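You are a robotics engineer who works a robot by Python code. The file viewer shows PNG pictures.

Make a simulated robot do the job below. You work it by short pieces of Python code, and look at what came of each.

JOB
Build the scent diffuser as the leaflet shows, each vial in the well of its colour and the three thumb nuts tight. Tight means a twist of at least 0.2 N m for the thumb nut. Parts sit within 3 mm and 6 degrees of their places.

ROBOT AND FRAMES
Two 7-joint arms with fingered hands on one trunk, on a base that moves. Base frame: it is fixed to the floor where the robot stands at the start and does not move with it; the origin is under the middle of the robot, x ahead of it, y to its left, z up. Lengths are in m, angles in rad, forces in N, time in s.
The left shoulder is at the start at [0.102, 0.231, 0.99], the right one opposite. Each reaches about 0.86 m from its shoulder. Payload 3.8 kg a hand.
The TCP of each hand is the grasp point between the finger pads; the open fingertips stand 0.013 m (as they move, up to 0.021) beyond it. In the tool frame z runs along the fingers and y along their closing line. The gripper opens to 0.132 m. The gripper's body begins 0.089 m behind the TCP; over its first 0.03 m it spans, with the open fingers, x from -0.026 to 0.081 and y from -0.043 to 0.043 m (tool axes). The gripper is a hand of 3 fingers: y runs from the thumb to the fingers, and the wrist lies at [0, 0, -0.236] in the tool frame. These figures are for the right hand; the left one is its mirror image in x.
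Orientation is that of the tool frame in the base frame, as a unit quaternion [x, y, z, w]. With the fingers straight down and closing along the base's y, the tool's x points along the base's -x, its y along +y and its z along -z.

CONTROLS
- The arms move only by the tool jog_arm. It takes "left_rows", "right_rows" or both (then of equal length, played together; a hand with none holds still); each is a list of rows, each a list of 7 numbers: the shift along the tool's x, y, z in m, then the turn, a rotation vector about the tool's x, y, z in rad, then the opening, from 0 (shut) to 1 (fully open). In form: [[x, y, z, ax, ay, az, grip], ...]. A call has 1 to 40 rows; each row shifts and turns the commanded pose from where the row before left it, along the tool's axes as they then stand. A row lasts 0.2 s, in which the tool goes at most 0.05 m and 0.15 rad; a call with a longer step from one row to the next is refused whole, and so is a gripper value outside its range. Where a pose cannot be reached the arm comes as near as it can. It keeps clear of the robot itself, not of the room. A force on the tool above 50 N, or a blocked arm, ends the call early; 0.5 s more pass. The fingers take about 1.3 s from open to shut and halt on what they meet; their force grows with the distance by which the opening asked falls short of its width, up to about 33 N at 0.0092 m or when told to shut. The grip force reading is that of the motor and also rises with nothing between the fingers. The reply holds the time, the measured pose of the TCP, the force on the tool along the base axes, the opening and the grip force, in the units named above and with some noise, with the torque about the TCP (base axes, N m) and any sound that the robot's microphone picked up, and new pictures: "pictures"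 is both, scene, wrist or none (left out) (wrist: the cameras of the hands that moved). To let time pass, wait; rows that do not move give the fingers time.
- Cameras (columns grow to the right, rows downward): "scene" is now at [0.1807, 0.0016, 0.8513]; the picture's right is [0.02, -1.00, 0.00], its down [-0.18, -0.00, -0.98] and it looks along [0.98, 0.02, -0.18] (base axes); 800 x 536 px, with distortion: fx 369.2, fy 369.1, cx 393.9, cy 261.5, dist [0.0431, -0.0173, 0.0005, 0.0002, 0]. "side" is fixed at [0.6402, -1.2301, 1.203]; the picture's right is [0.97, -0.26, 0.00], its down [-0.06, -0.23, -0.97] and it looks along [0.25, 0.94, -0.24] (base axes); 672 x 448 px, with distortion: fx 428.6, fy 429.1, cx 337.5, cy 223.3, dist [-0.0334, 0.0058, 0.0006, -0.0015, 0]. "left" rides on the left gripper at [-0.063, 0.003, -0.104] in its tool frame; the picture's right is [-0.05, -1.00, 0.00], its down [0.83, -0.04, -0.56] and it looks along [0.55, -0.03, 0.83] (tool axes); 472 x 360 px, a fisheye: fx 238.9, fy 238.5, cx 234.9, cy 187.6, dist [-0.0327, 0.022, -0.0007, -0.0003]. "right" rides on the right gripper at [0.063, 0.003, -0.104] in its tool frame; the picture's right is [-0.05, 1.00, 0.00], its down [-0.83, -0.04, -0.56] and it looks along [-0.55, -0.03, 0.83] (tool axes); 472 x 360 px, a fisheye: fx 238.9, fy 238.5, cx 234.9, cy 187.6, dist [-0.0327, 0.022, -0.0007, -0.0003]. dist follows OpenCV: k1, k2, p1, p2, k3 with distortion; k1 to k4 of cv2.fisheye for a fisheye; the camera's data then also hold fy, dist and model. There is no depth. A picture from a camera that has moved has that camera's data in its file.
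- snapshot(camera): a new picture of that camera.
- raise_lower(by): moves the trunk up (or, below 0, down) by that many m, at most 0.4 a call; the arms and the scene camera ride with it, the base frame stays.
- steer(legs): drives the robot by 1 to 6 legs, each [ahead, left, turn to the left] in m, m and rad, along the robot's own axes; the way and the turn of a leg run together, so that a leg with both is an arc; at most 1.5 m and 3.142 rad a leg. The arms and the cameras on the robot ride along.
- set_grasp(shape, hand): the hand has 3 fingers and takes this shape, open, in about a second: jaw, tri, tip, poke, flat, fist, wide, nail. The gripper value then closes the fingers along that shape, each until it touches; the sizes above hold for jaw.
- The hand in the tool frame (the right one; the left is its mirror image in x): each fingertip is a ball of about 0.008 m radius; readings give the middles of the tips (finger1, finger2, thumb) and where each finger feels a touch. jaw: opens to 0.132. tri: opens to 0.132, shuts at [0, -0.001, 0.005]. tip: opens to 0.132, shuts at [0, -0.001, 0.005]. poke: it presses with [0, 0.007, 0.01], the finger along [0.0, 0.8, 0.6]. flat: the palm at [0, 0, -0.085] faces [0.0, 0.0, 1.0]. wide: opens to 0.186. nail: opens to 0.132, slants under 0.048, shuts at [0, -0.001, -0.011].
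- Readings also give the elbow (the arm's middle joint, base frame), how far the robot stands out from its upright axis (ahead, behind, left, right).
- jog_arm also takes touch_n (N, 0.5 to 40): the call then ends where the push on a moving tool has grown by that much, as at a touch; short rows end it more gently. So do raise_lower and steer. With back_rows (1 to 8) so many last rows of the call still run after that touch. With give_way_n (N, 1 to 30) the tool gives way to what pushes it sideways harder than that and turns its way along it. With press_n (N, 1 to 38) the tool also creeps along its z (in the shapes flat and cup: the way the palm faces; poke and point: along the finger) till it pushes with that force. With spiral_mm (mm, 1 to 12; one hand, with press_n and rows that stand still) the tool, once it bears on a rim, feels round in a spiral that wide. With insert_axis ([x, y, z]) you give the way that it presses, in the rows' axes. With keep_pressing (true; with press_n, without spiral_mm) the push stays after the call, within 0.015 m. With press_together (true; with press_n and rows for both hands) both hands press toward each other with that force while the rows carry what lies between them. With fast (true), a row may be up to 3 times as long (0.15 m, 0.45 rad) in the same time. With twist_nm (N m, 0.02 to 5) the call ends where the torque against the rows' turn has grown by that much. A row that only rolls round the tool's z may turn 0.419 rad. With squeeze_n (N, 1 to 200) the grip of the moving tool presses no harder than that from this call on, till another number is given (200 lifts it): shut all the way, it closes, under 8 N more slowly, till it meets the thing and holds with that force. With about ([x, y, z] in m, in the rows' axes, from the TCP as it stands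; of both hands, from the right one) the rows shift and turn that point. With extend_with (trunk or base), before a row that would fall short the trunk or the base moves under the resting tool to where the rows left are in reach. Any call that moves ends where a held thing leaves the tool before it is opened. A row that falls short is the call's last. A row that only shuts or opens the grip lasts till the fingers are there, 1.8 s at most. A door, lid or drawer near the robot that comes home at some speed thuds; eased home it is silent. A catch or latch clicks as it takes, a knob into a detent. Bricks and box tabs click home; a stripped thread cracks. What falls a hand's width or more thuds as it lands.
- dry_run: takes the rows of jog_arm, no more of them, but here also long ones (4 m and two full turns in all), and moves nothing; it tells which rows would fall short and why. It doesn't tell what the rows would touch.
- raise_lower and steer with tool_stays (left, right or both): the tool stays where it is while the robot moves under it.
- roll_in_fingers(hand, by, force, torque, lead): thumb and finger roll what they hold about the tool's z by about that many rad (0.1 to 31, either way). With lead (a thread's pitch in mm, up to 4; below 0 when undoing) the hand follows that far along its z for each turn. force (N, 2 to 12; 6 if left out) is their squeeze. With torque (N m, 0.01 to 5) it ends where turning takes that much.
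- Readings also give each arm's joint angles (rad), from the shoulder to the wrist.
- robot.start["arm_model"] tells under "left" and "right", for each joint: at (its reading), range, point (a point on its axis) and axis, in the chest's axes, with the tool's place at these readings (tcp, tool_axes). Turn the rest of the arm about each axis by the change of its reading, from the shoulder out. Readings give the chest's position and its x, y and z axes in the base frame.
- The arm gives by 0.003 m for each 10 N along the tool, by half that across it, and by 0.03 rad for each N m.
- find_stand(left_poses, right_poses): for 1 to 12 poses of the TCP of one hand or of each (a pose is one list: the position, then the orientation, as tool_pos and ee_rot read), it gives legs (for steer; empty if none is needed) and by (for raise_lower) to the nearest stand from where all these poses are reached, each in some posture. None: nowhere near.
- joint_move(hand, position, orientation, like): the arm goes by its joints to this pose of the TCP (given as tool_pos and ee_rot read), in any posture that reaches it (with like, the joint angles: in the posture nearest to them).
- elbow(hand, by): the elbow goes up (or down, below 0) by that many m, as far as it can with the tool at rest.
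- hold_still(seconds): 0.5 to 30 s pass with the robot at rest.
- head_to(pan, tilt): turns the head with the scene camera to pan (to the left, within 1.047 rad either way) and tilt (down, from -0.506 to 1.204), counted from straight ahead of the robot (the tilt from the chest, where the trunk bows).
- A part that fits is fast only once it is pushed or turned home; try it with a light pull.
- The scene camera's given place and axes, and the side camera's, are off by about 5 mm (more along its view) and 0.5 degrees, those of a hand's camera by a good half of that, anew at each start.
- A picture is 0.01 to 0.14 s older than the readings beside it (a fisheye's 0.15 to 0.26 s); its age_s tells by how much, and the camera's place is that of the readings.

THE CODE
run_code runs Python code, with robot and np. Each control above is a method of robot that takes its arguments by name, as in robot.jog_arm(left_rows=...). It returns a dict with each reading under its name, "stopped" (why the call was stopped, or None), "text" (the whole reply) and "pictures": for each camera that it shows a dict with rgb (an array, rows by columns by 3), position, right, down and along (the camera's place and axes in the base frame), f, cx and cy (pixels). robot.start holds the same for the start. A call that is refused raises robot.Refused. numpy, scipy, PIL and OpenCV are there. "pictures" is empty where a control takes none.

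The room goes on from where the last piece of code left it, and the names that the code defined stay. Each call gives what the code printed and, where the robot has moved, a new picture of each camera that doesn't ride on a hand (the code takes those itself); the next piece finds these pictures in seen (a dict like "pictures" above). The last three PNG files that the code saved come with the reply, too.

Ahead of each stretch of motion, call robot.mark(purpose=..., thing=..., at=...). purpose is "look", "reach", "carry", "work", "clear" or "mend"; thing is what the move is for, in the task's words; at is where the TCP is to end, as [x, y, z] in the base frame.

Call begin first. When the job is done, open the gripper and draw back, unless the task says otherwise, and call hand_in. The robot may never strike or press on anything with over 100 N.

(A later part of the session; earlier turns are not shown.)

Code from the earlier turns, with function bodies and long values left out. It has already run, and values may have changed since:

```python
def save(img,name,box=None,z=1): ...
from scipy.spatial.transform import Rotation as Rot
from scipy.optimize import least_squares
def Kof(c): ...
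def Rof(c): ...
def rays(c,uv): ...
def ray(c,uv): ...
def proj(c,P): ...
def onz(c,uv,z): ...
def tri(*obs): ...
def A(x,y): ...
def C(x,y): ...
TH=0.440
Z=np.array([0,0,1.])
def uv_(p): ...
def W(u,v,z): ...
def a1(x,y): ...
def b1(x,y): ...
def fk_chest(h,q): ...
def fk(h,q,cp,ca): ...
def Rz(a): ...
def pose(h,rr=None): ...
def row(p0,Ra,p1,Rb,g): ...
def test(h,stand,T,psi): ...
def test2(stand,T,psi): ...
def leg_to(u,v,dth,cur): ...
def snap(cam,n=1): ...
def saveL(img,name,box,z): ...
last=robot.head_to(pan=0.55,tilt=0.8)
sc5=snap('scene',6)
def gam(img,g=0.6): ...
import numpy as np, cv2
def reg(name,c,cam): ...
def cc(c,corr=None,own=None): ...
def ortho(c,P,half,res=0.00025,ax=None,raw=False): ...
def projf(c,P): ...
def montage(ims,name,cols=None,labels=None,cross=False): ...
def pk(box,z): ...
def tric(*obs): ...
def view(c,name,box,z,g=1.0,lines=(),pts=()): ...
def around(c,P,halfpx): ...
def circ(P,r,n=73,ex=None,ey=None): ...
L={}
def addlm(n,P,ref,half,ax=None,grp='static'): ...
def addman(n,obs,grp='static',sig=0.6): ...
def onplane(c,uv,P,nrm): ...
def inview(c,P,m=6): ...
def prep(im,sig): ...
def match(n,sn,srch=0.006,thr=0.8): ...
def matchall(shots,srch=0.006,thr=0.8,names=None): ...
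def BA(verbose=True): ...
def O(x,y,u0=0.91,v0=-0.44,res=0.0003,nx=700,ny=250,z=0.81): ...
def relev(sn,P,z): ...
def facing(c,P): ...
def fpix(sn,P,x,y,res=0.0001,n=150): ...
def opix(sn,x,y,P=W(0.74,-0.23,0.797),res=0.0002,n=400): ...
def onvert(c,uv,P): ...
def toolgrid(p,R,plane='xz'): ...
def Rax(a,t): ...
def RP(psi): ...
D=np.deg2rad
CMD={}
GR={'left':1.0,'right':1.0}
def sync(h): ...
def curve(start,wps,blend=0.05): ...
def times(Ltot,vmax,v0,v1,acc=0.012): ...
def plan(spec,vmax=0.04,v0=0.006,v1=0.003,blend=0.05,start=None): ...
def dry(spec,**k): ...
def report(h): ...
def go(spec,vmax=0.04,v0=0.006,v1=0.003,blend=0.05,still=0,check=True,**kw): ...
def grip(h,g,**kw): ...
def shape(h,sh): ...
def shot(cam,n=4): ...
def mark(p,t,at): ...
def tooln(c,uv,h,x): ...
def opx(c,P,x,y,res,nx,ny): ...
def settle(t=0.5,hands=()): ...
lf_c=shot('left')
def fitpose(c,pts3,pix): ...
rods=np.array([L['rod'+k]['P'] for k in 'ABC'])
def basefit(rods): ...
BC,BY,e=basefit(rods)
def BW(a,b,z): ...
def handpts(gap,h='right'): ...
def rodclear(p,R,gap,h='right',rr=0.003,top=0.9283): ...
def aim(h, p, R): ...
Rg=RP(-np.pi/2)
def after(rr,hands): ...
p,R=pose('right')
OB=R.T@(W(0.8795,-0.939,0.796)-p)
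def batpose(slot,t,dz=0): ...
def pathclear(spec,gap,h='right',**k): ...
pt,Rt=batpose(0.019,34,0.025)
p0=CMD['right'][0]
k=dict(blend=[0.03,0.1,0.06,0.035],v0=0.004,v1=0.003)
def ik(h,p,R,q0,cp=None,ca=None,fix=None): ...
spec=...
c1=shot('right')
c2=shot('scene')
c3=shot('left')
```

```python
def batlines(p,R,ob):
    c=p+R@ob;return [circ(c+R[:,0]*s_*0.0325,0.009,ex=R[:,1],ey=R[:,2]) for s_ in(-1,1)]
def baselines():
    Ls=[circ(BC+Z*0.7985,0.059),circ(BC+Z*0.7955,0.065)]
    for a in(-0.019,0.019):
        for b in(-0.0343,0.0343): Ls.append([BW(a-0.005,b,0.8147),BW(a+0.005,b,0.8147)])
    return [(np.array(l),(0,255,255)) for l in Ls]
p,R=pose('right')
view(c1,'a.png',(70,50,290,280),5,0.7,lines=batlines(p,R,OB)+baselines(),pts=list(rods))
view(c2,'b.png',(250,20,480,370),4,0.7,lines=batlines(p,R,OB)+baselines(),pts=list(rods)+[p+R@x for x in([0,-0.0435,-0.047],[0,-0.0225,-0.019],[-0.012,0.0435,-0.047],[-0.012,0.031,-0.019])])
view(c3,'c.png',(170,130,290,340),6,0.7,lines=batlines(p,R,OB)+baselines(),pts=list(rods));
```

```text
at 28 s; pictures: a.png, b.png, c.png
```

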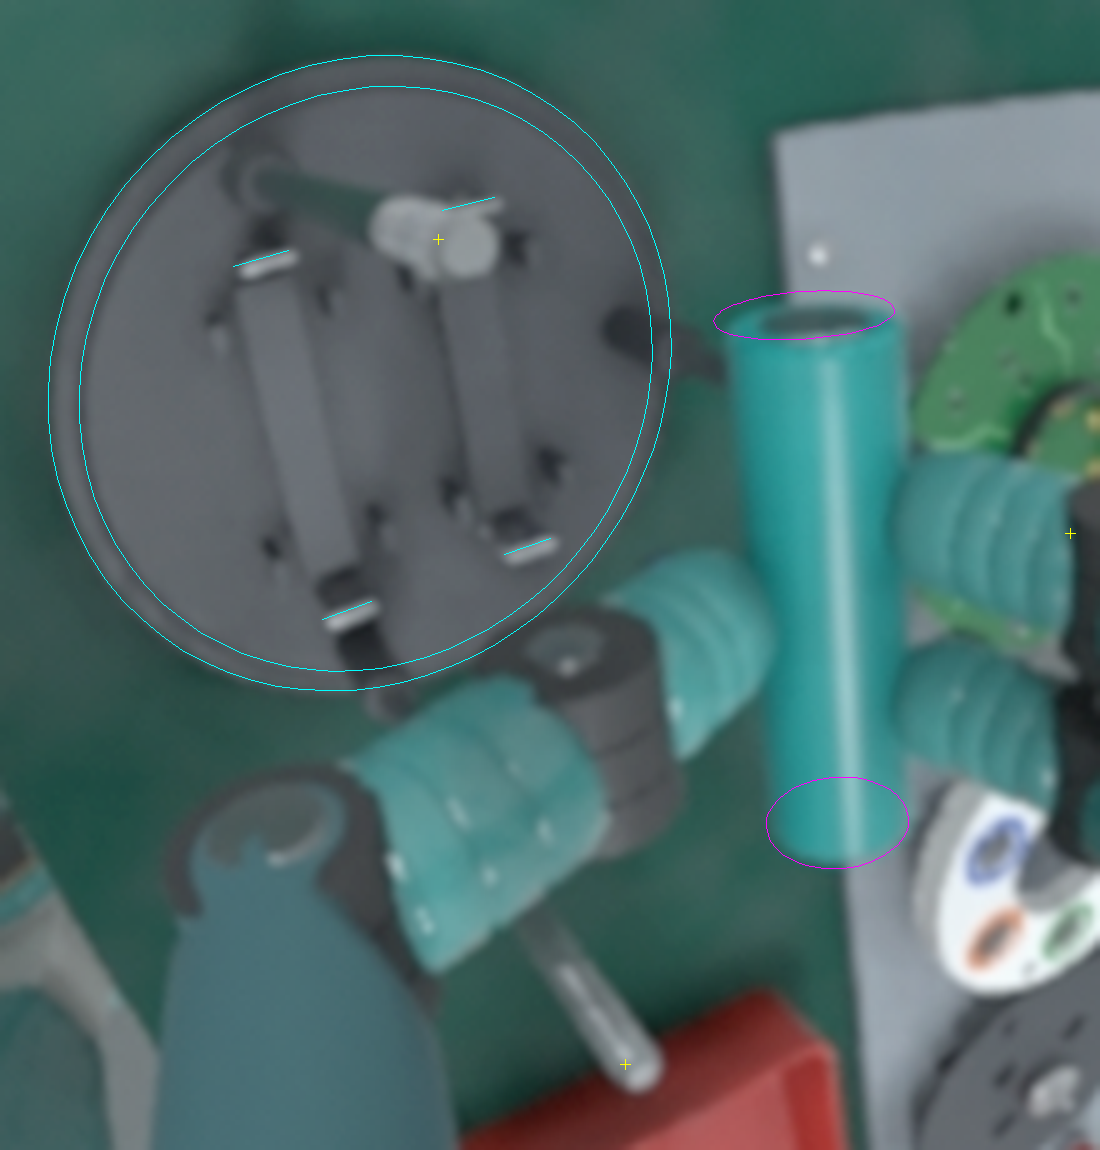

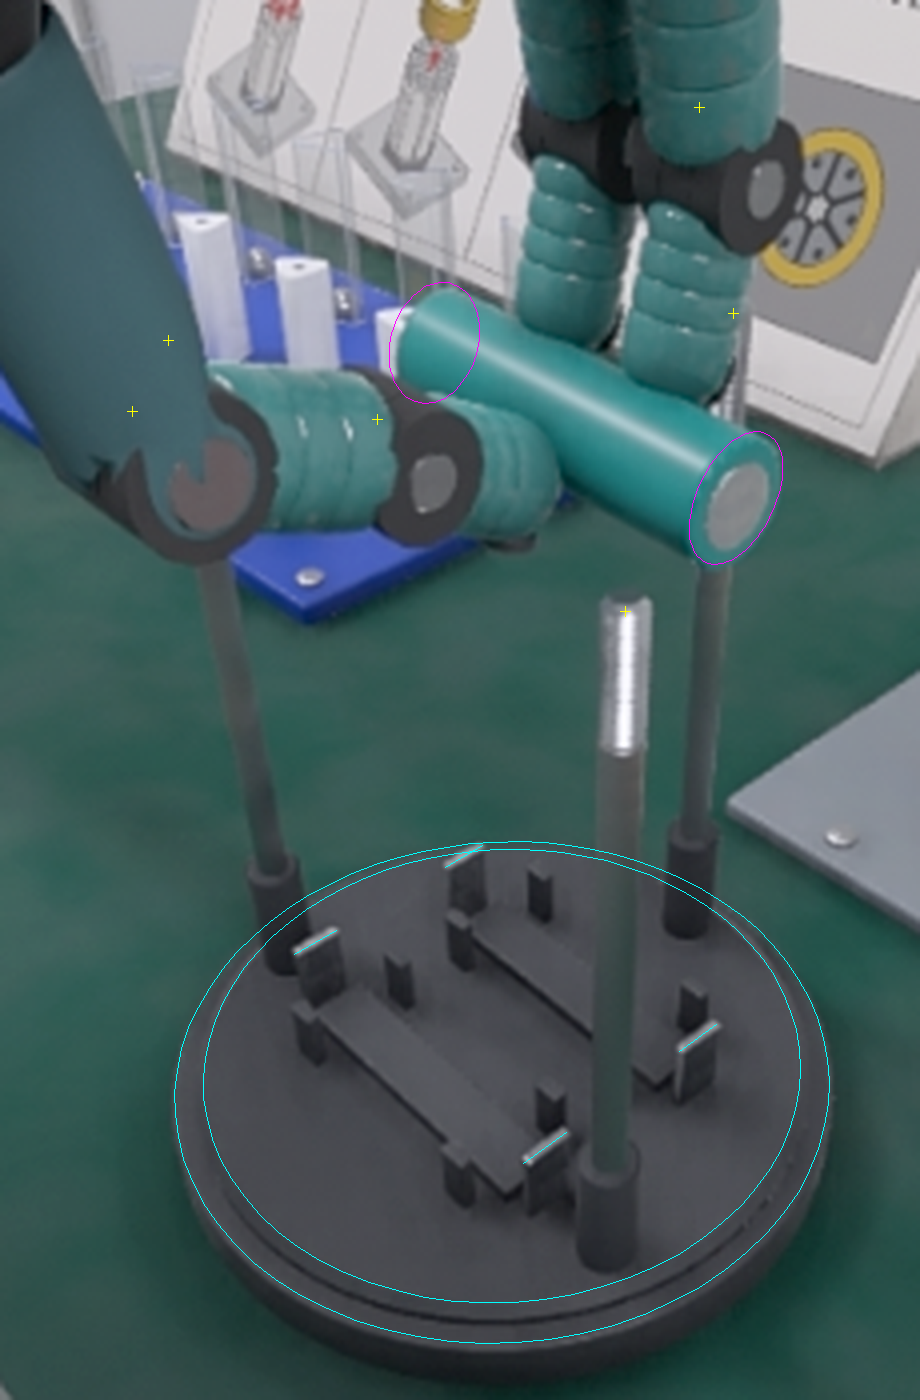

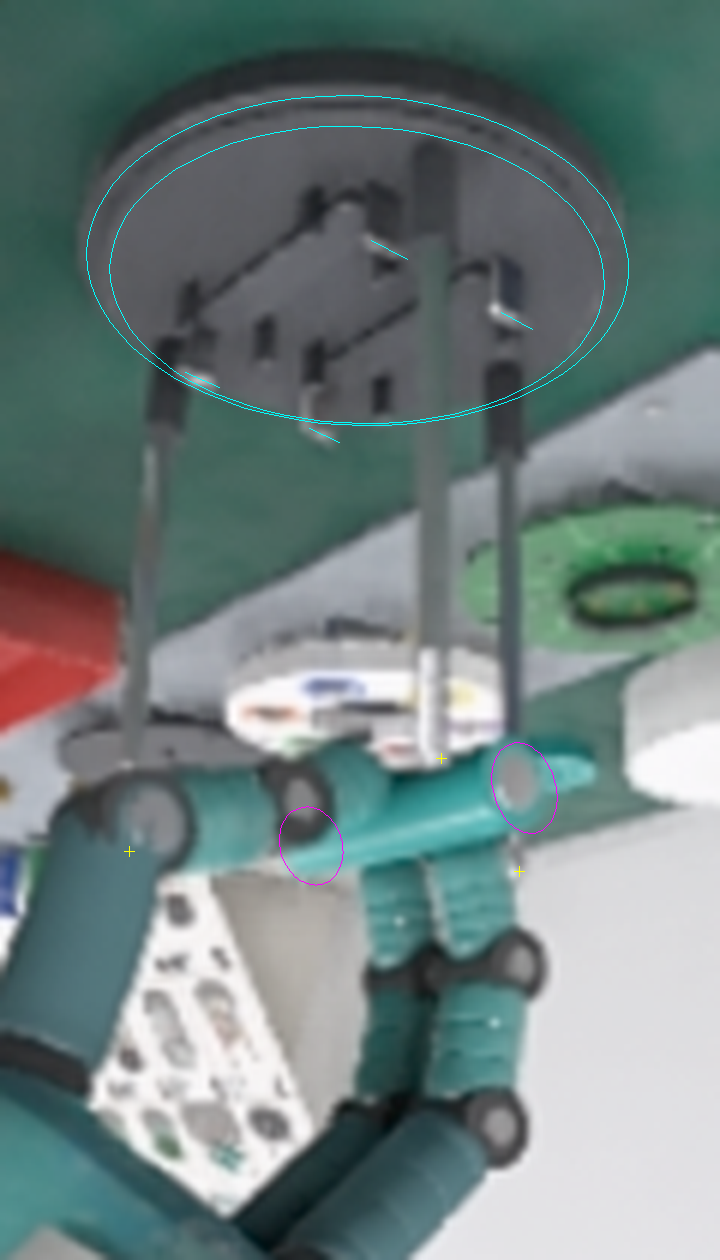

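```python
def refit(c,pts3,pix,sig=0.3,pr=None):
    pr=np.array(pr or [.0015]*3+[.003]*3)
    f=lambda x:np.r_[((projf(cc(c,None,x),np.array(pts3))-np.array(pix))/sig).ravel(),x/pr]
    o=least_squares(f,np.zeros(6),x_scale=0.001);c['own']=o.x;print('own',(o.x*1000).round(1),'res',(o.fun[:-6]*sig).round(1))
PL={(a,b):BW(a*0.019,b*0.0343,0.8147) for a in(-1,1) for b in(-1,1)}
q1=pk((70,50),5);q2=pk((250,20),4);q3=pk((170,130),6)
refit(c1,[PL[-1,1],PL[-1,-1],PL[1,-1],rods[0],rods[2],L['scr_fl']['P']*[1,1,0]+Z*0.786],[q1(269,264),q1(352,615),q1(531,551),q1(464,245),q1(637,1066),q1(819,255)])
c3['own']=lf_c['own'].copy()
refit(c3,[PL[-1,1],PL[1,1],PL[-1,-1],PL[1,-1],rods[0],L['colA']['P'],L['colB']['P'],L['colC']['P']],[q3(383,249),q3(509,318),q3(199,380),q3(317,434),q3(433,757),q3(434,246),q3(504,456),q3(163,432)])
eL,e=tric((c1,q1(811,322)),(c3,q3(515,776)));print('left end',uv_(eL),e,R.T@(eL-p))
eR=onplane(c2,q2(737,503),eL-R[:,0]*0.065,R[:,0]);print('right end',uv_(eR),R.T@(eR-p))
print('target xy',uv_(BW(0.019,0.0325,0)),uv_(BW(0.019,-0.0325,0)))
for n,px in [('nail',(512,552)),('thumb bottom',(470,535)),('dip bottom',(420,545)),('pip bottom',(200,563))]:
    Q=onplane(c2,q2(*px),p-R[:,0]*(0.0 if n in('nail','thumb bottom') else 0.011),R[:,0]);print(n,uv_(Q-(eL+eR)/2),R.T@(Q-p))
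pt3=pk((285,215),8)
print('post top',uv_(onvert(sc5,pt3(335,465),onz(cc(sc5),pt3(350,560),0.7985))),uv_(onz(cc(sc5),pt3(350,560),0.7985)-BC))
print('bed',uv_(onvert(sc5,pt3(733,828),onz(cc(sc5),pt3(735,852),0.7985))),uv_(onz(cc(sc5),pt3(735,852),0.7985)-BC))
```

```text
own [-2.2 -0.  -1.   3.5  5.  -0.7] res [ 0.1 -0.3  0.3 -0.1  0.4 -0.2 -0.3  0.1  0.1  0.2 -0.4  0.2]
own [ 1.3  0.2  0.2 -1.2  1.3  2.1] res [-0.2 -0.3  0.1 -0.  -0.6 -0.4  0.1 -0.2 -0.1 -0.2  0.4  0.5  0.1  0.5  0.2  0.2]
left end [ 0.7545 -0.1993  0.9202] [[-0.1, 0.1], [0.1, 0.0]] [ 0.032  -0.0009  0.0108]
right end [ 0.752  -0.2643  0.9221] [-0.033  -0.0003  0.0088]
target xy [ 0.7542 -0.1989  0.    ] [ 0.7526 -0.2639  0.    ]
nail [-0.0124  0.0009 -0.0159] [ 0.     -0.0198  0.0159]
thumb bottom [-0.0202  0.0011 -0.0101] [ 0.     -0.023   0.0068]
dip bottom [-0.0373 -0.0094 -0.0006] [-0.011  -0.0316 -0.0105]
pip bottom [-0.0687 -0.0086  0.0091] [-0.011  -0.0521 -0.0361]
post top [ 0.7053 -0.2073  0.8124] [-0.0293  0.0237  0.7985]
bed [ 0.7093 -0.2596  0.8022] [-0.0251 -0.0288  0.7985]
at 28 s; pictures: none, as the robot has not moved
```

```python
def shift(h,d,g=None,**k):
    return go({h:[(CMD[h][0]+d,CMD[h][1],GR[h] if g is None else g)]},**k)
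cen=(eL+eR)/2
d=BW(0.019,0,0.829)-cen;print(uv_(d))
shift('right',d,vmax=0.015,v0=0.004,v1=0.002,still=2,touch_n=4)
c1=shot('right');c2=shot('scene');c3b=shot('left');c3b['own']=c3['own'].copy();c3=c3b
p,R=pose('right');OB=np.array([-0.0005,-0.0006,0.0098])
view(c1,'a.png',(120,60,340,290),5,0.7,lines=batlines(p,R,OB)+baselines(),pts=list(rods))
view(c2,'b.png',(300,170,470,340),6,0.7,lines=batlines(p,R,OB)+baselines(),pts=list(rods))
view(c3,'c.png',(160,130,300,290),7,0.7,lines=batlines(p,R,OB)+baselines(),pts=list(rods));
```

```text
[ 0.0001  0.0004 -0.0922]
  * right_touch : [[0.0119, 0.0082, 0.0067], [-0.0111, 0.0083, 0.0067], [-0.0002, -0.009, 0.0055]]
right uv [ 0.7507 -0.2303  0.8372] err mm [ 2.4  0.7 -0.6] mrad [ 2. -2. -2.] gap 0.0127 gf 11.8 F [-0.7  0.6 -0.5] T [-0.01 -0.02 -0.04] q [2.112, -0.168, -1.885, 1.525, 1.354, -1.304, 2.505]
at 32 s; pictures: scene, side, a.png, b.png, c.png
```

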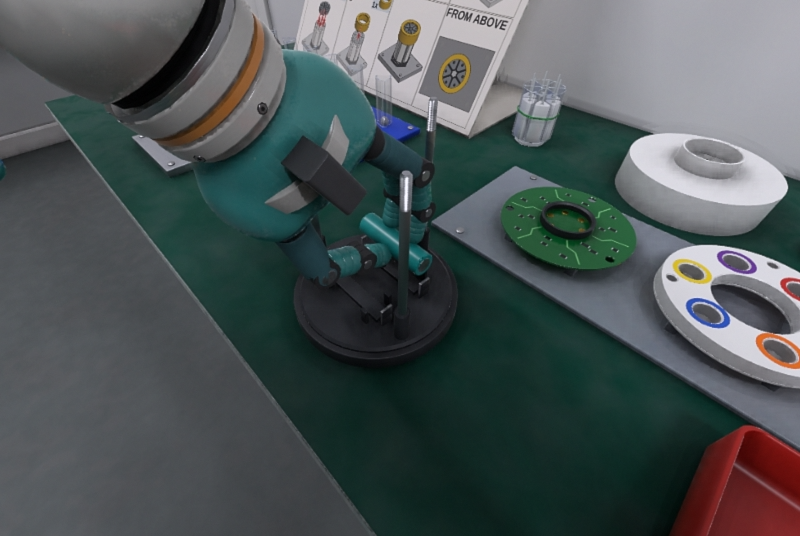

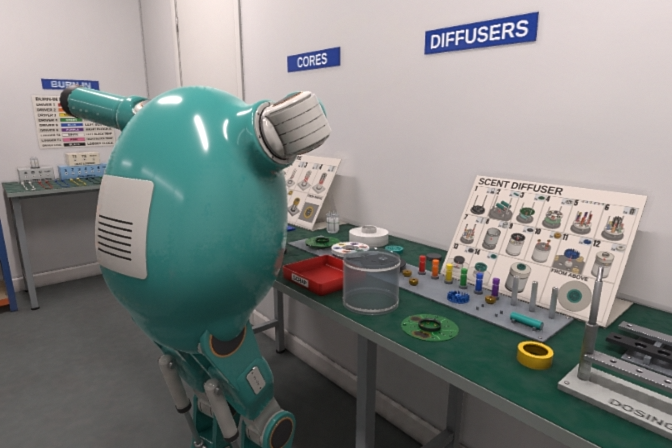

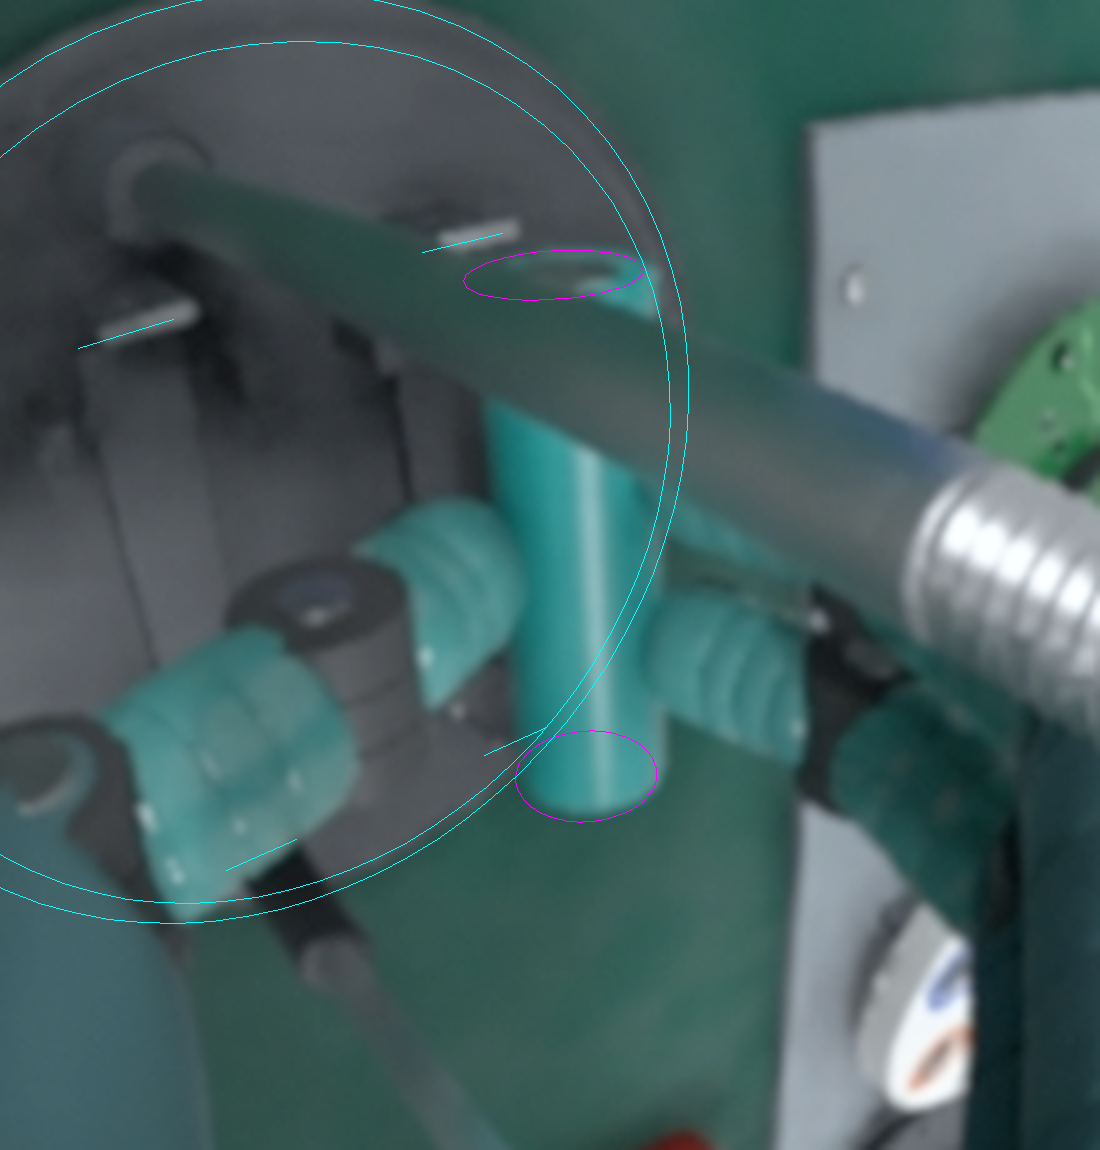

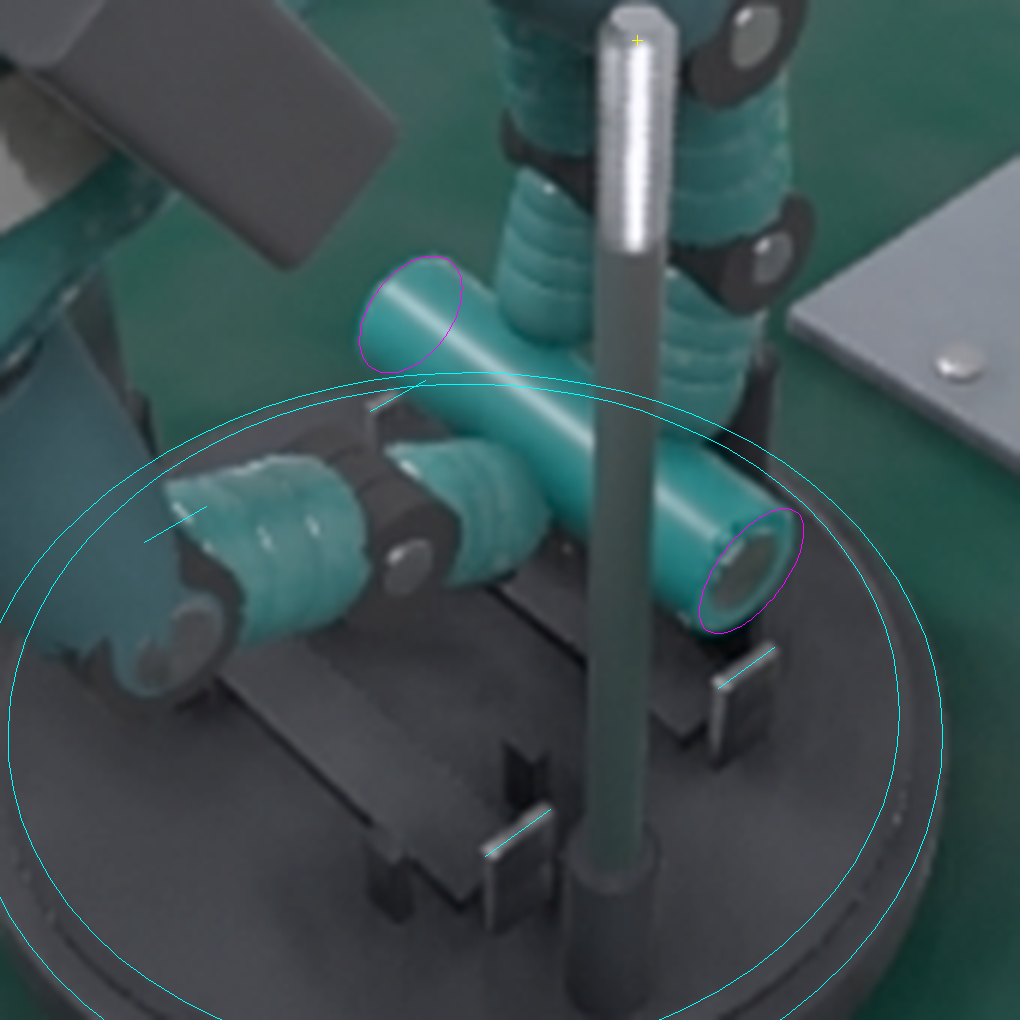

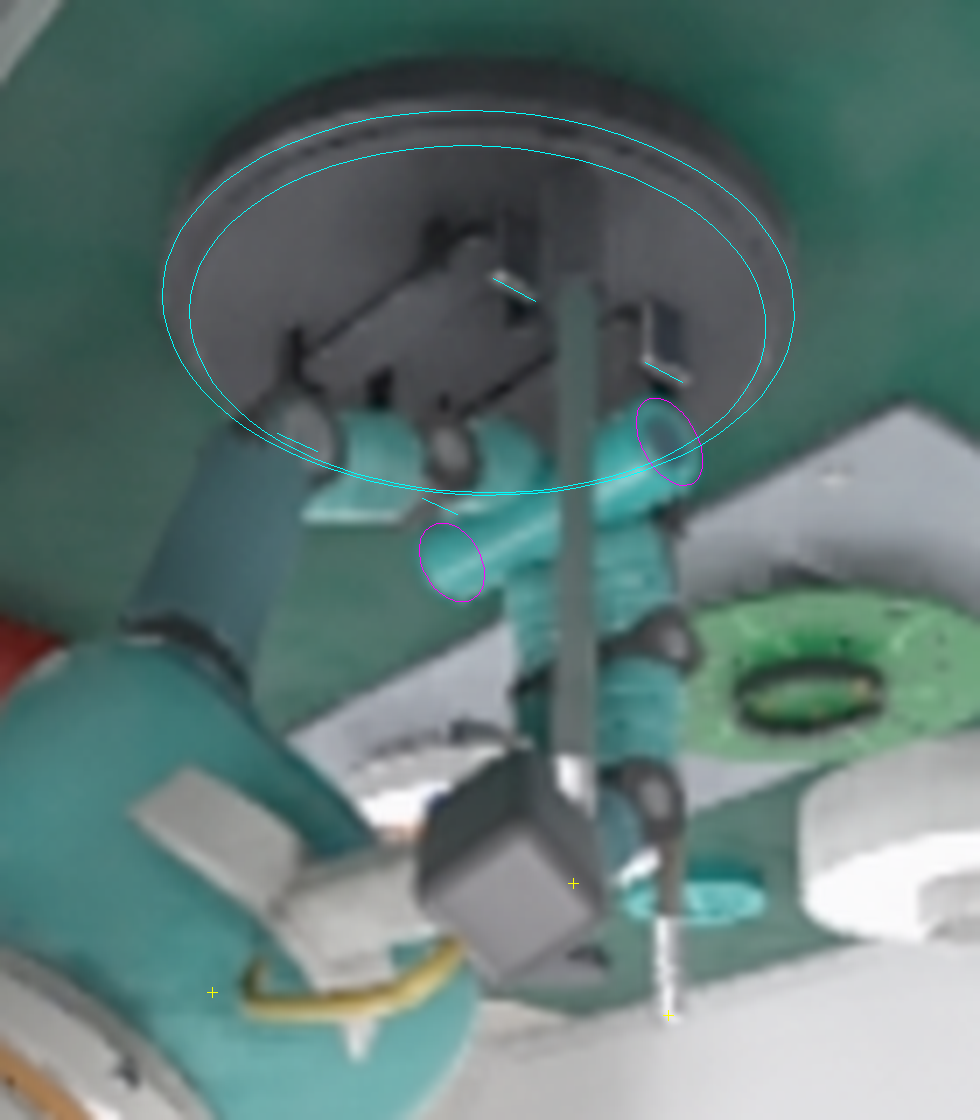

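```python
q2=pk((300,170),6);q3=pk((160,130),7);q1=pk((120,60),5)
cm=p+R@OB;print('model',uv_(cm),'target',uv_(BW(0.019,0,0.829)))
def f(x):
    return np.r_[projf(cc(c2),cm+x[:3]-R[:,0]*x[3])[0]-q2(743,570),(projf(cc(c3),cm+x[:3]+R[:,0]*x[3])[0]-q3(662,436))*1.5,(x[3]-0.0323)/0.001]
o=least_squares(f,[0,0,0,0.0325],x_scale=0.001);print(uv_(o.x[:3])*1000,o.x[3],o.fun)
cen=cm+o.x[:3];print(uv_(cen-BW(0.019,0,0.829))*1000)
# back plate of the hand, for the clearance model
for px in[(302,136),(282,161),(349,214),(366,193),(311,181)]:
    print([ (R.T@(onplane(c2,px,p+R[:,0]*x,R[:,0])-p)).round(3) for x in(-0.03,-0.04,-0.05)])
view(c2,'a.png',(240,90,440,260),6,0.7);
```

```text
model [ 0.7557 -0.2309  0.8287] target [ 0.7534 -0.2314  0.829 ]
[-1.1314  0.2657 -0.1783] 0.03194963784519235 [-0.3185  0.6579  0.5888  0.6623 -0.3504]
[ 1.1665  0.7431 -0.429 ]
[array([-0.03 ,  0.006, -0.136]), array([-0.04 ,  0.005, -0.144]), array([-0.05 ,  0.003, -0.152])]
[array([-0.03 , -0.007, -0.137]), array([-0.04 , -0.007, -0.144]), array([-0.05 , -0.007, -0.152])]
[array([-0.03 , -0.006, -0.087]), array([-0.04 , -0.007, -0.098]), array([-0.05 , -0.007, -0.11 ])]
[array([-0.03 ,  0.007, -0.086]), array([-0.04 ,  0.006, -0.098]), array([-0.05 ,  0.005, -0.109])]
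[array([-0.03 , -0.006, -0.119]), array([-0.04 , -0.006, -0.128]), array([-0.05 , -0.006, -0.137])]
at 32 s; pictures: a.png
```

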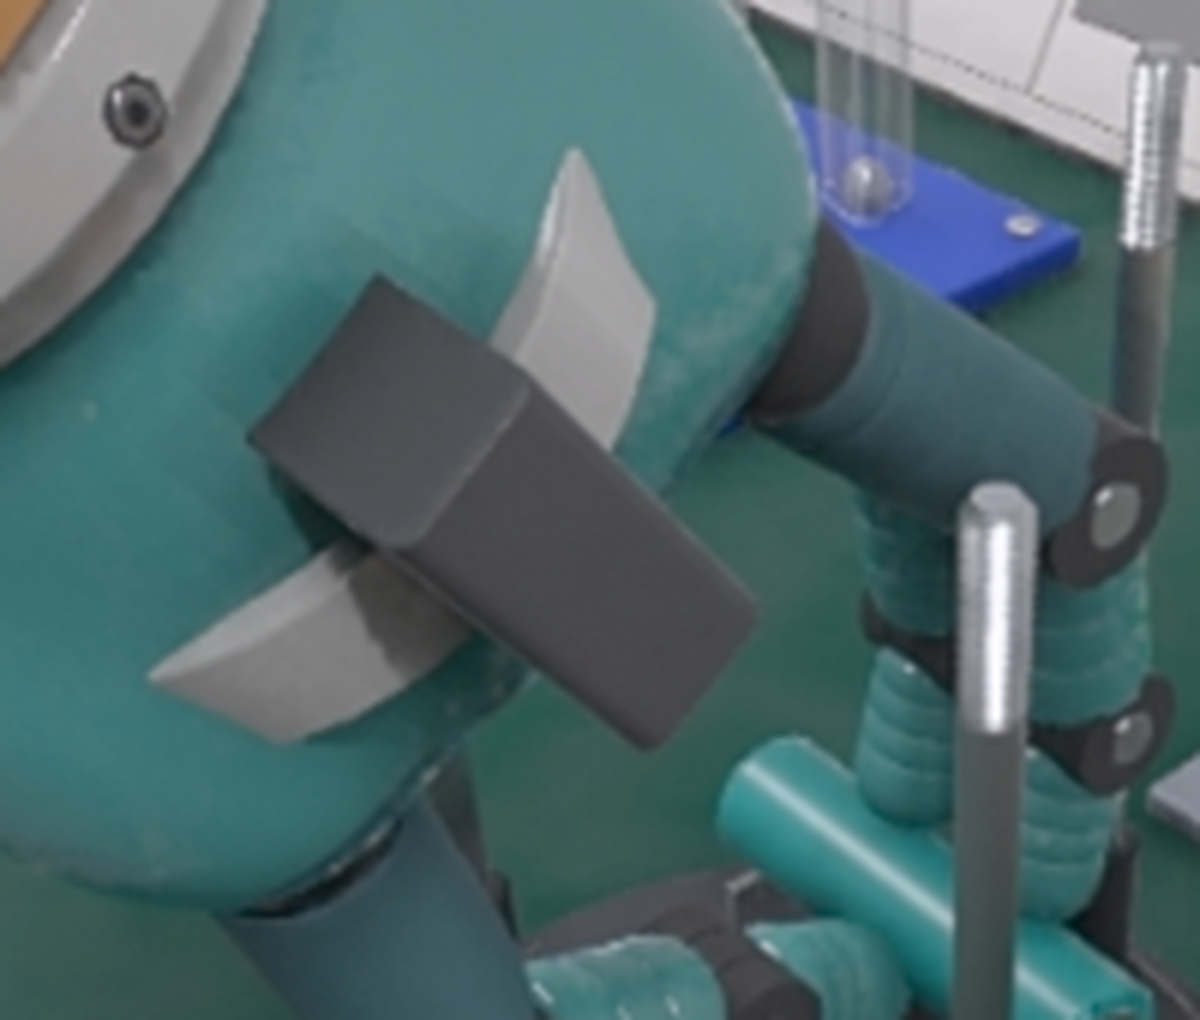

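```python
_hp=handpts
def handpts(gap,h='right'):
    S=_hp(gap,'right');S=S[~((S[:,0]==-0.034))]
    E=[[x,y,z,0.002] for x in np.linspace(-0.03,-0.046,4) for y in(-0.006,0,0.006) for z in np.linspace(-0.105,-0.135,5)]
    S=np.vstack([S,E])
    if h=='left': S[:,0]*=-1
    return S
d=BW(0.019,0,0.8168)-cen
pc0=CMD['right'][0]
go({'right':[(pc0+d*[1,1,0.3],CMD['right'][1],0),(pc0+d,CMD['right'][1],0)]},vmax=0.004,v0=0.002,v1=0.002,blend=0.002,still=2,touch_n=3)
c2=shot('scene');c3b=shot('left');c3b['own']=c3['own'].copy();c3=c3b
p,R=pose('right');OB=R.T@(cen-cm)+OB
a=view(c2,None,(310,190,460,340),6,0.7,lines=batlines(p,R,OB)+baselines())
b=view(c3,None,(180,130,290,240),8,0.7,lines=batlines(p,R,OB)+baselines());montage([a,b],'a.png');print(uv_(p+R@OB))
```

```text
STOPPED: stopped in row 6 (right hand): the force on the tool changed by as much as was asked; the commanded pose now lies on the row's line, as far along as the tool got
  * right_touch : [[0.011, 0.0077, 0.0057], [-0.0122, 0.0073, 0.0061], [-0.0005, -0.0093, 0.0062]]
  * stopped in row 6 (right hand) : the force on the tool changed by as much as was asked; the commanded pose now lies on the row's line, as far along as the tool got
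right uv [ 0.7474 -0.2312  0.8267] err mm [0.3 0.5 0.6] mrad [ 2. -2. -2.] gap 0.0126 gf 11.6 F [-0.1  2.1  1.4] T [-0.04  0.01 -0.02] q [2.089, -0.185, -1.901, 1.51, 1.34, -1.297, 2.513]
[ 0.7513 -0.2315  0.8181]
at 34 s; pictures: scene, side, a.png
```

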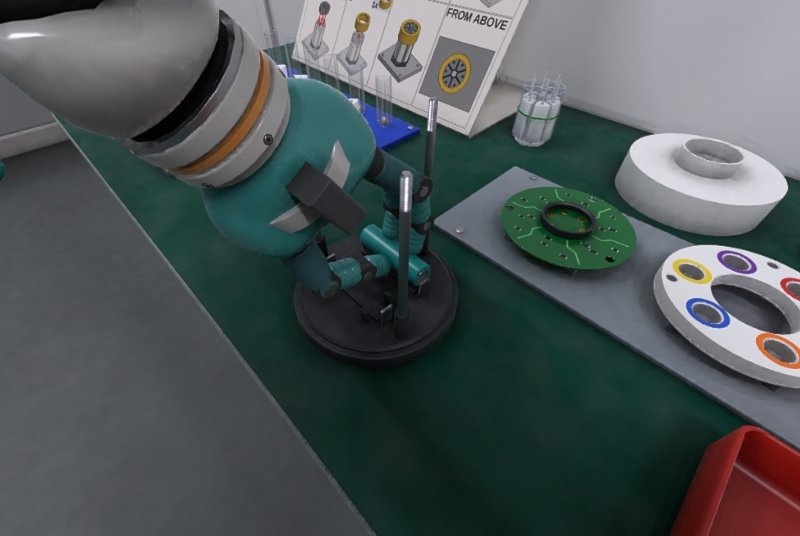

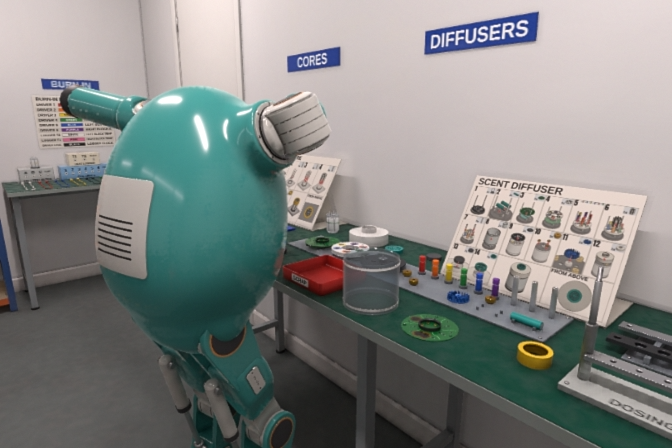

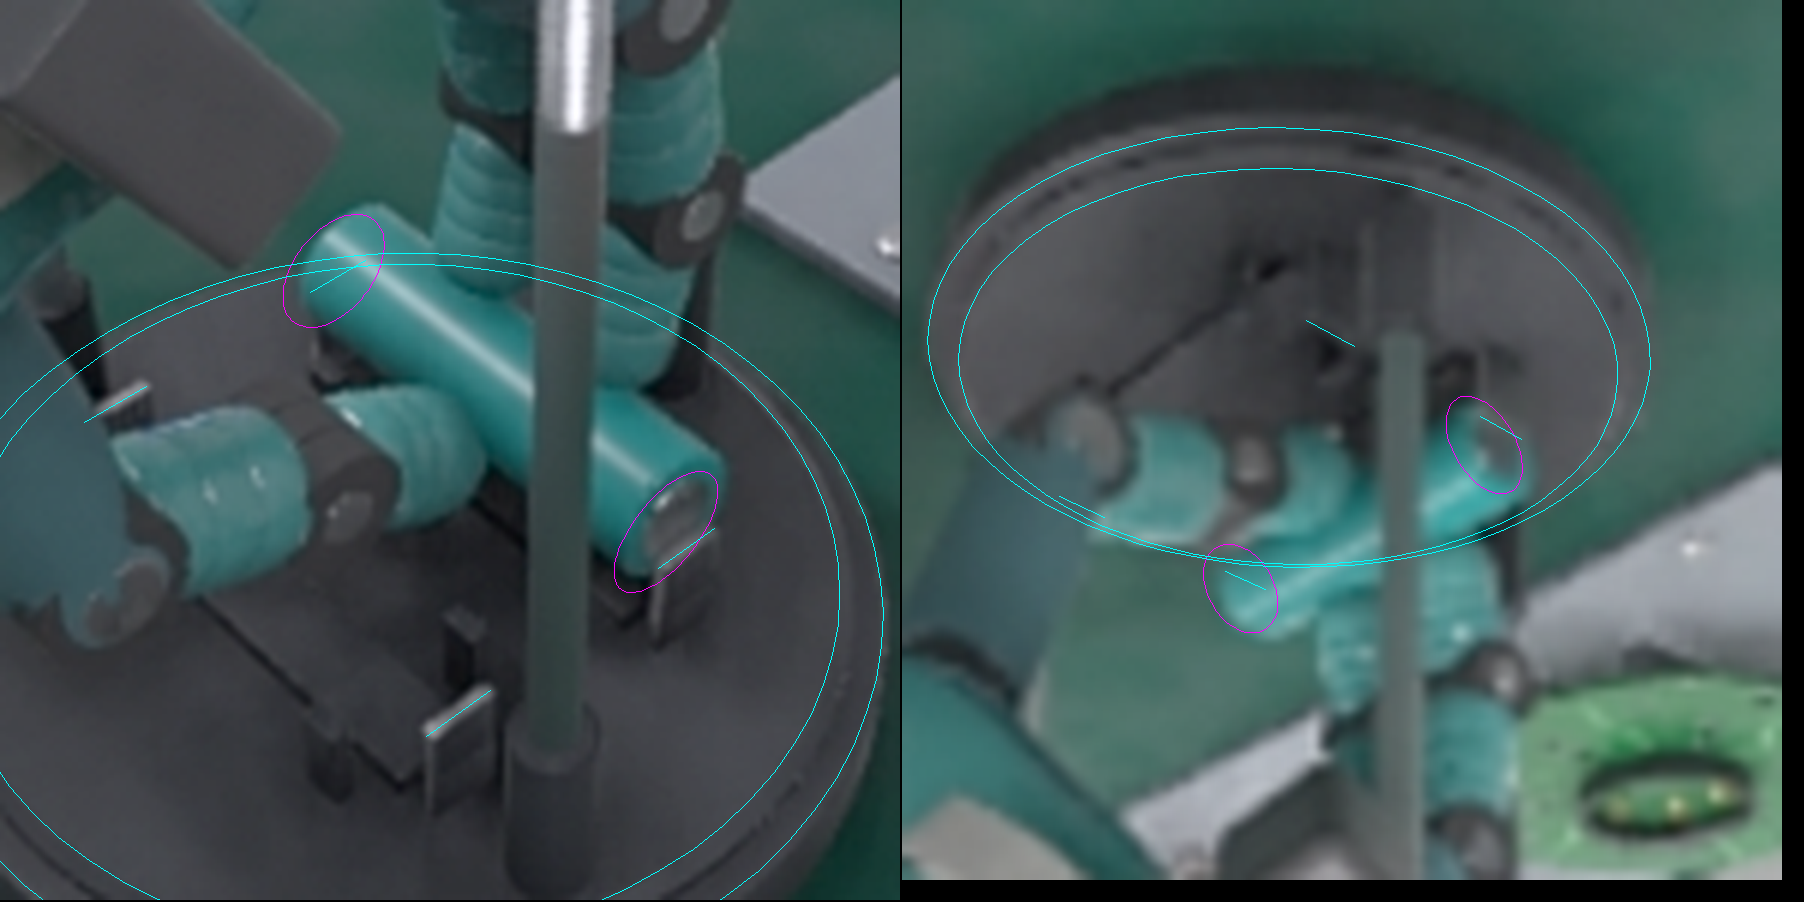

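```python
def meanF(h,t=0.8):
    rr=robot.hold_still(seconds=t);after(rr,[h])
    k=[k for k in rr if k.startswith(h) and 'mean' in k];print([(x,uv_(np.array(rr[x])).round(2)) for x in k]);return rr
rr=meanF('right')
c1=shot('right');c3b=shot('left');c3b['own']=c3['own'].copy();c3=c3b;c2=shot('scene')
view(c3,'a.png',(180,170,300,290),8,0.7,pts=list(rods))
save(gam(c1,0.7),'b.png',None,2.5)
view(c2,'c.png',(385,245,445,305),14,0.6);
```

```text
* right_touch : [[0.0112, 0.0077, 0.0069], [-0.0123, 0.0084, 0.0062], [0.0, -0.0092, 0.0059]]
right uv [ 0.7474 -0.2312  0.8268] err mm [0.  0.  0.1] mrad [0. 0. 0.] gap 0.0126 gf 12.3 F [-0.1  1.5  1.3] T [-0.04 -0.01  0.01] q [2.089, -0.185, -1.901, 1.51, 1.34, -1.297, 2.513]
[('right_mean force', array([0.19, 0.82, 1.05]))]
at 35 s; pictures: scene, side, a.png, b.png, c.png
```

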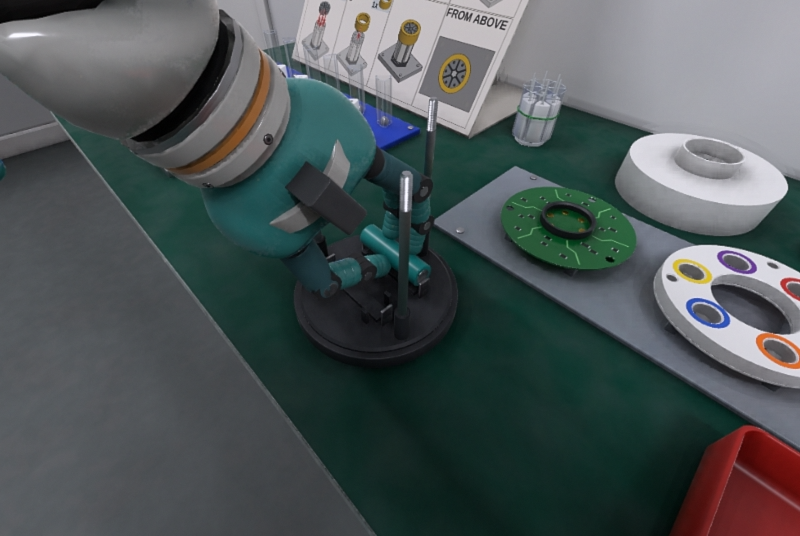

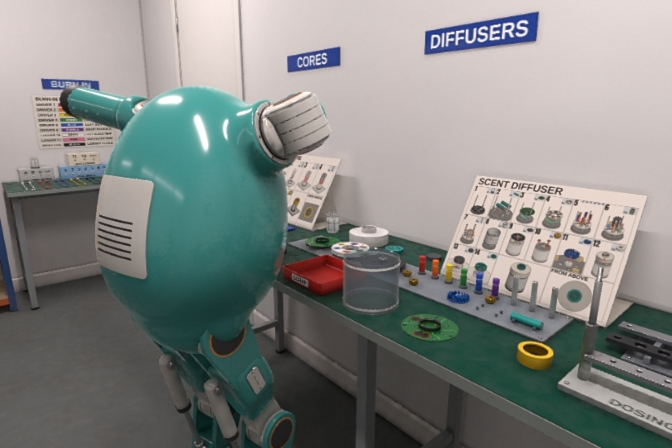

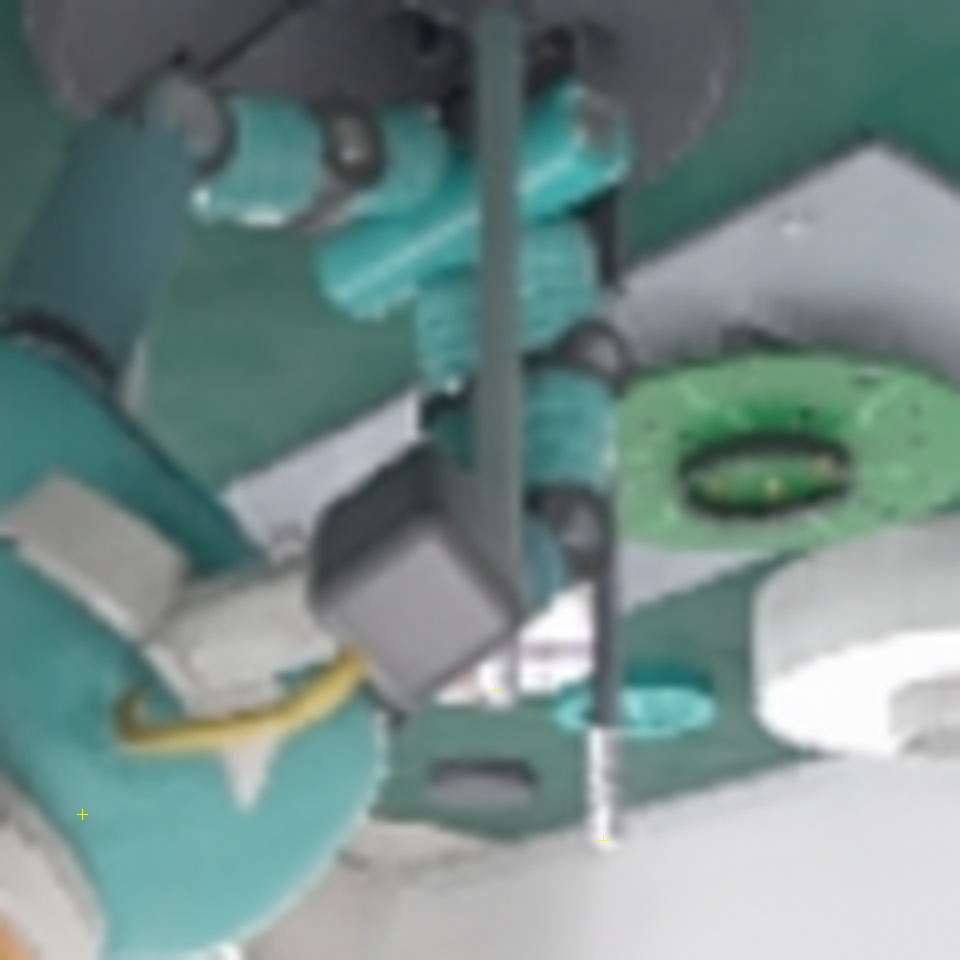

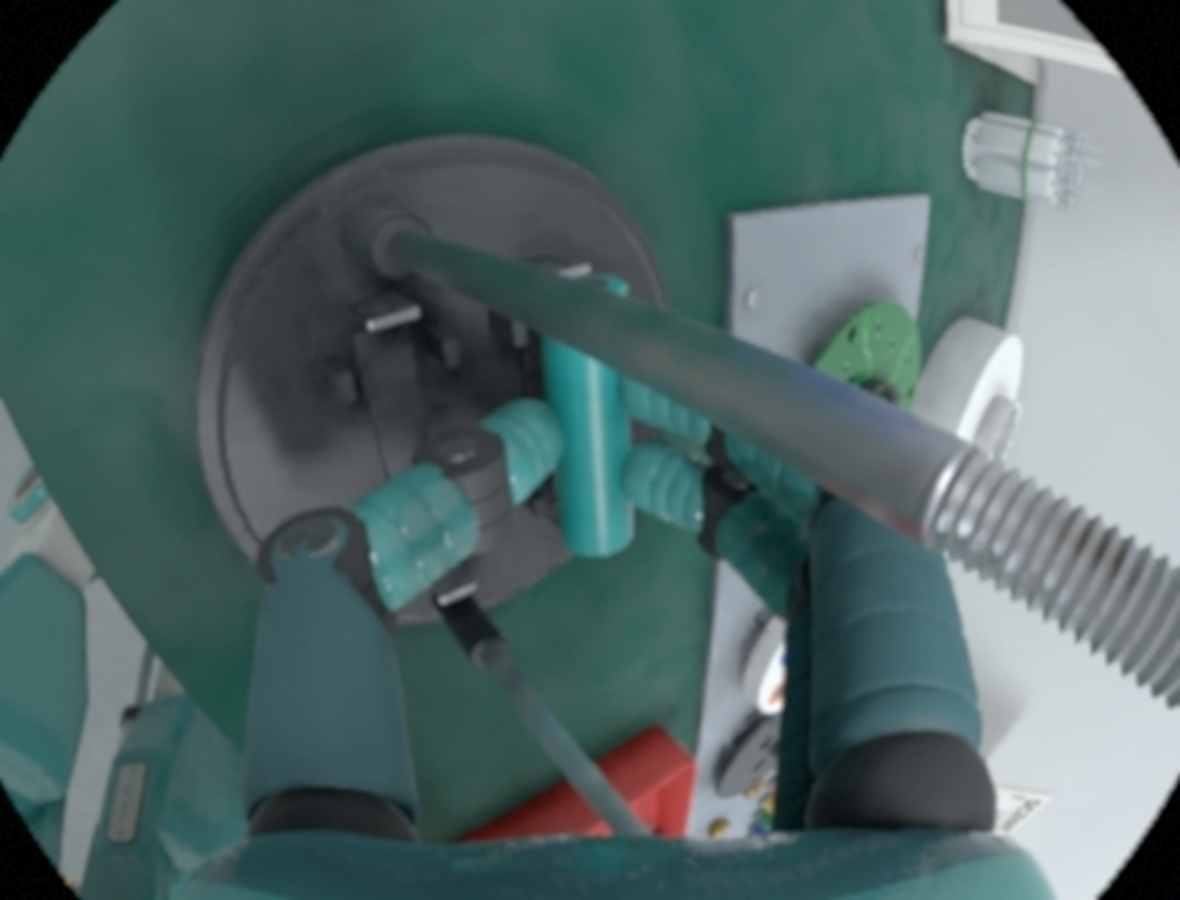

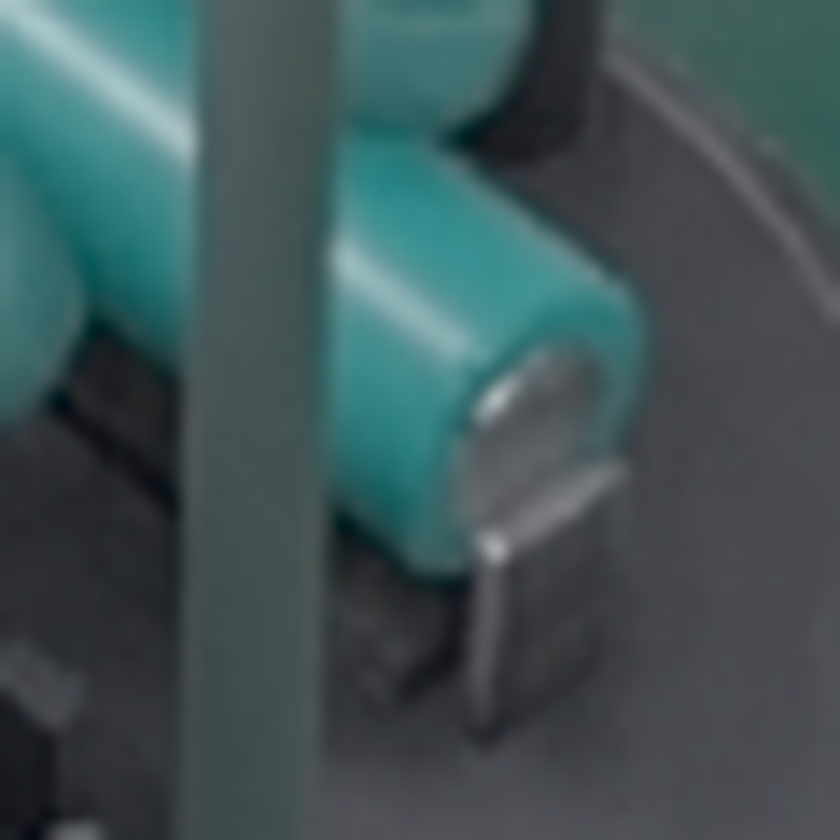

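```python
shift('right',W(0,0.0004,-0.0018),vmax=0.002,v0=0.001,v1=0.001,still=3,touch_n=3)
mark('clear','first cell (battery)',pose('right')[0]+Z*0.17)
grip('right',0.175);settle(0.5,['right'])
c2=shot('scene');c3b=shot('left');c3b['own']=c3['own'].copy();c3=c3b
Rs=batpose(0.019,0)[1]
a=view(c2,None,(310,190,460,340),6,0.7,lines=batlines(BW(0.019,0,0.8105),Rs,np.zeros(3)))
b=view(c3,None,(180,130,290,240),8,0.7,lines=batlines(BW(0.019,0,0.8105),Rs,np.zeros(3)));montage([a,b],'a.png')
```

```text
STOPPED: stopped in row 3 (right hand): the force on the tool changed by as much as was asked; the commanded pose now lies on the row's line, as far along as the tool got
  * right_touch : [[0.0124, 0.0081, 0.0058], [-0.0122, 0.0083, 0.0048], [0.0003, -0.0082, 0.0055]]
  * stopped in row 3 (right hand) : the force on the tool changed by as much as was asked; the commanded pose now lies on the row's line, as far along as the tool got
right uv [ 0.7473 -0.2311  0.8265] err mm [-0.1 -0.4  1.6] mrad [0. 0. 0.] gap 0.0126 gf 12.0 F [-0.8 -0.2  1.4] T [ 0.02 -0.02  0.01] q [2.089, -0.185, -1.901, 1.51, 1.339, -1.299, 2.513]
right uv [ 0.7476 -0.2311  0.8263] err mm [ 0.2  0.  -0.2] mrad [ 0. -0. -1.] gap 0.022 gf 0.0 F [-0.4 -0.9 -0.3] T [-0.   -0.03 -0.02] q [2.087, -0.185, -1.901, 1.51, 1.339, -1.297, 2.513]
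right uv [ 0.7475 -0.2311  0.8263] err mm [ 0.1  0.  -0.2] mrad [0. 0. 0.] gap 0.0222 gf 0.0 F [0.6 0.5 0.1] T [-0.04 -0.04  0.01] q [2.087, -0.185, -1.901, 1.51, 1.339, -1.297, 2.513]
at 40 s; pictures: scene, side, a.png
```

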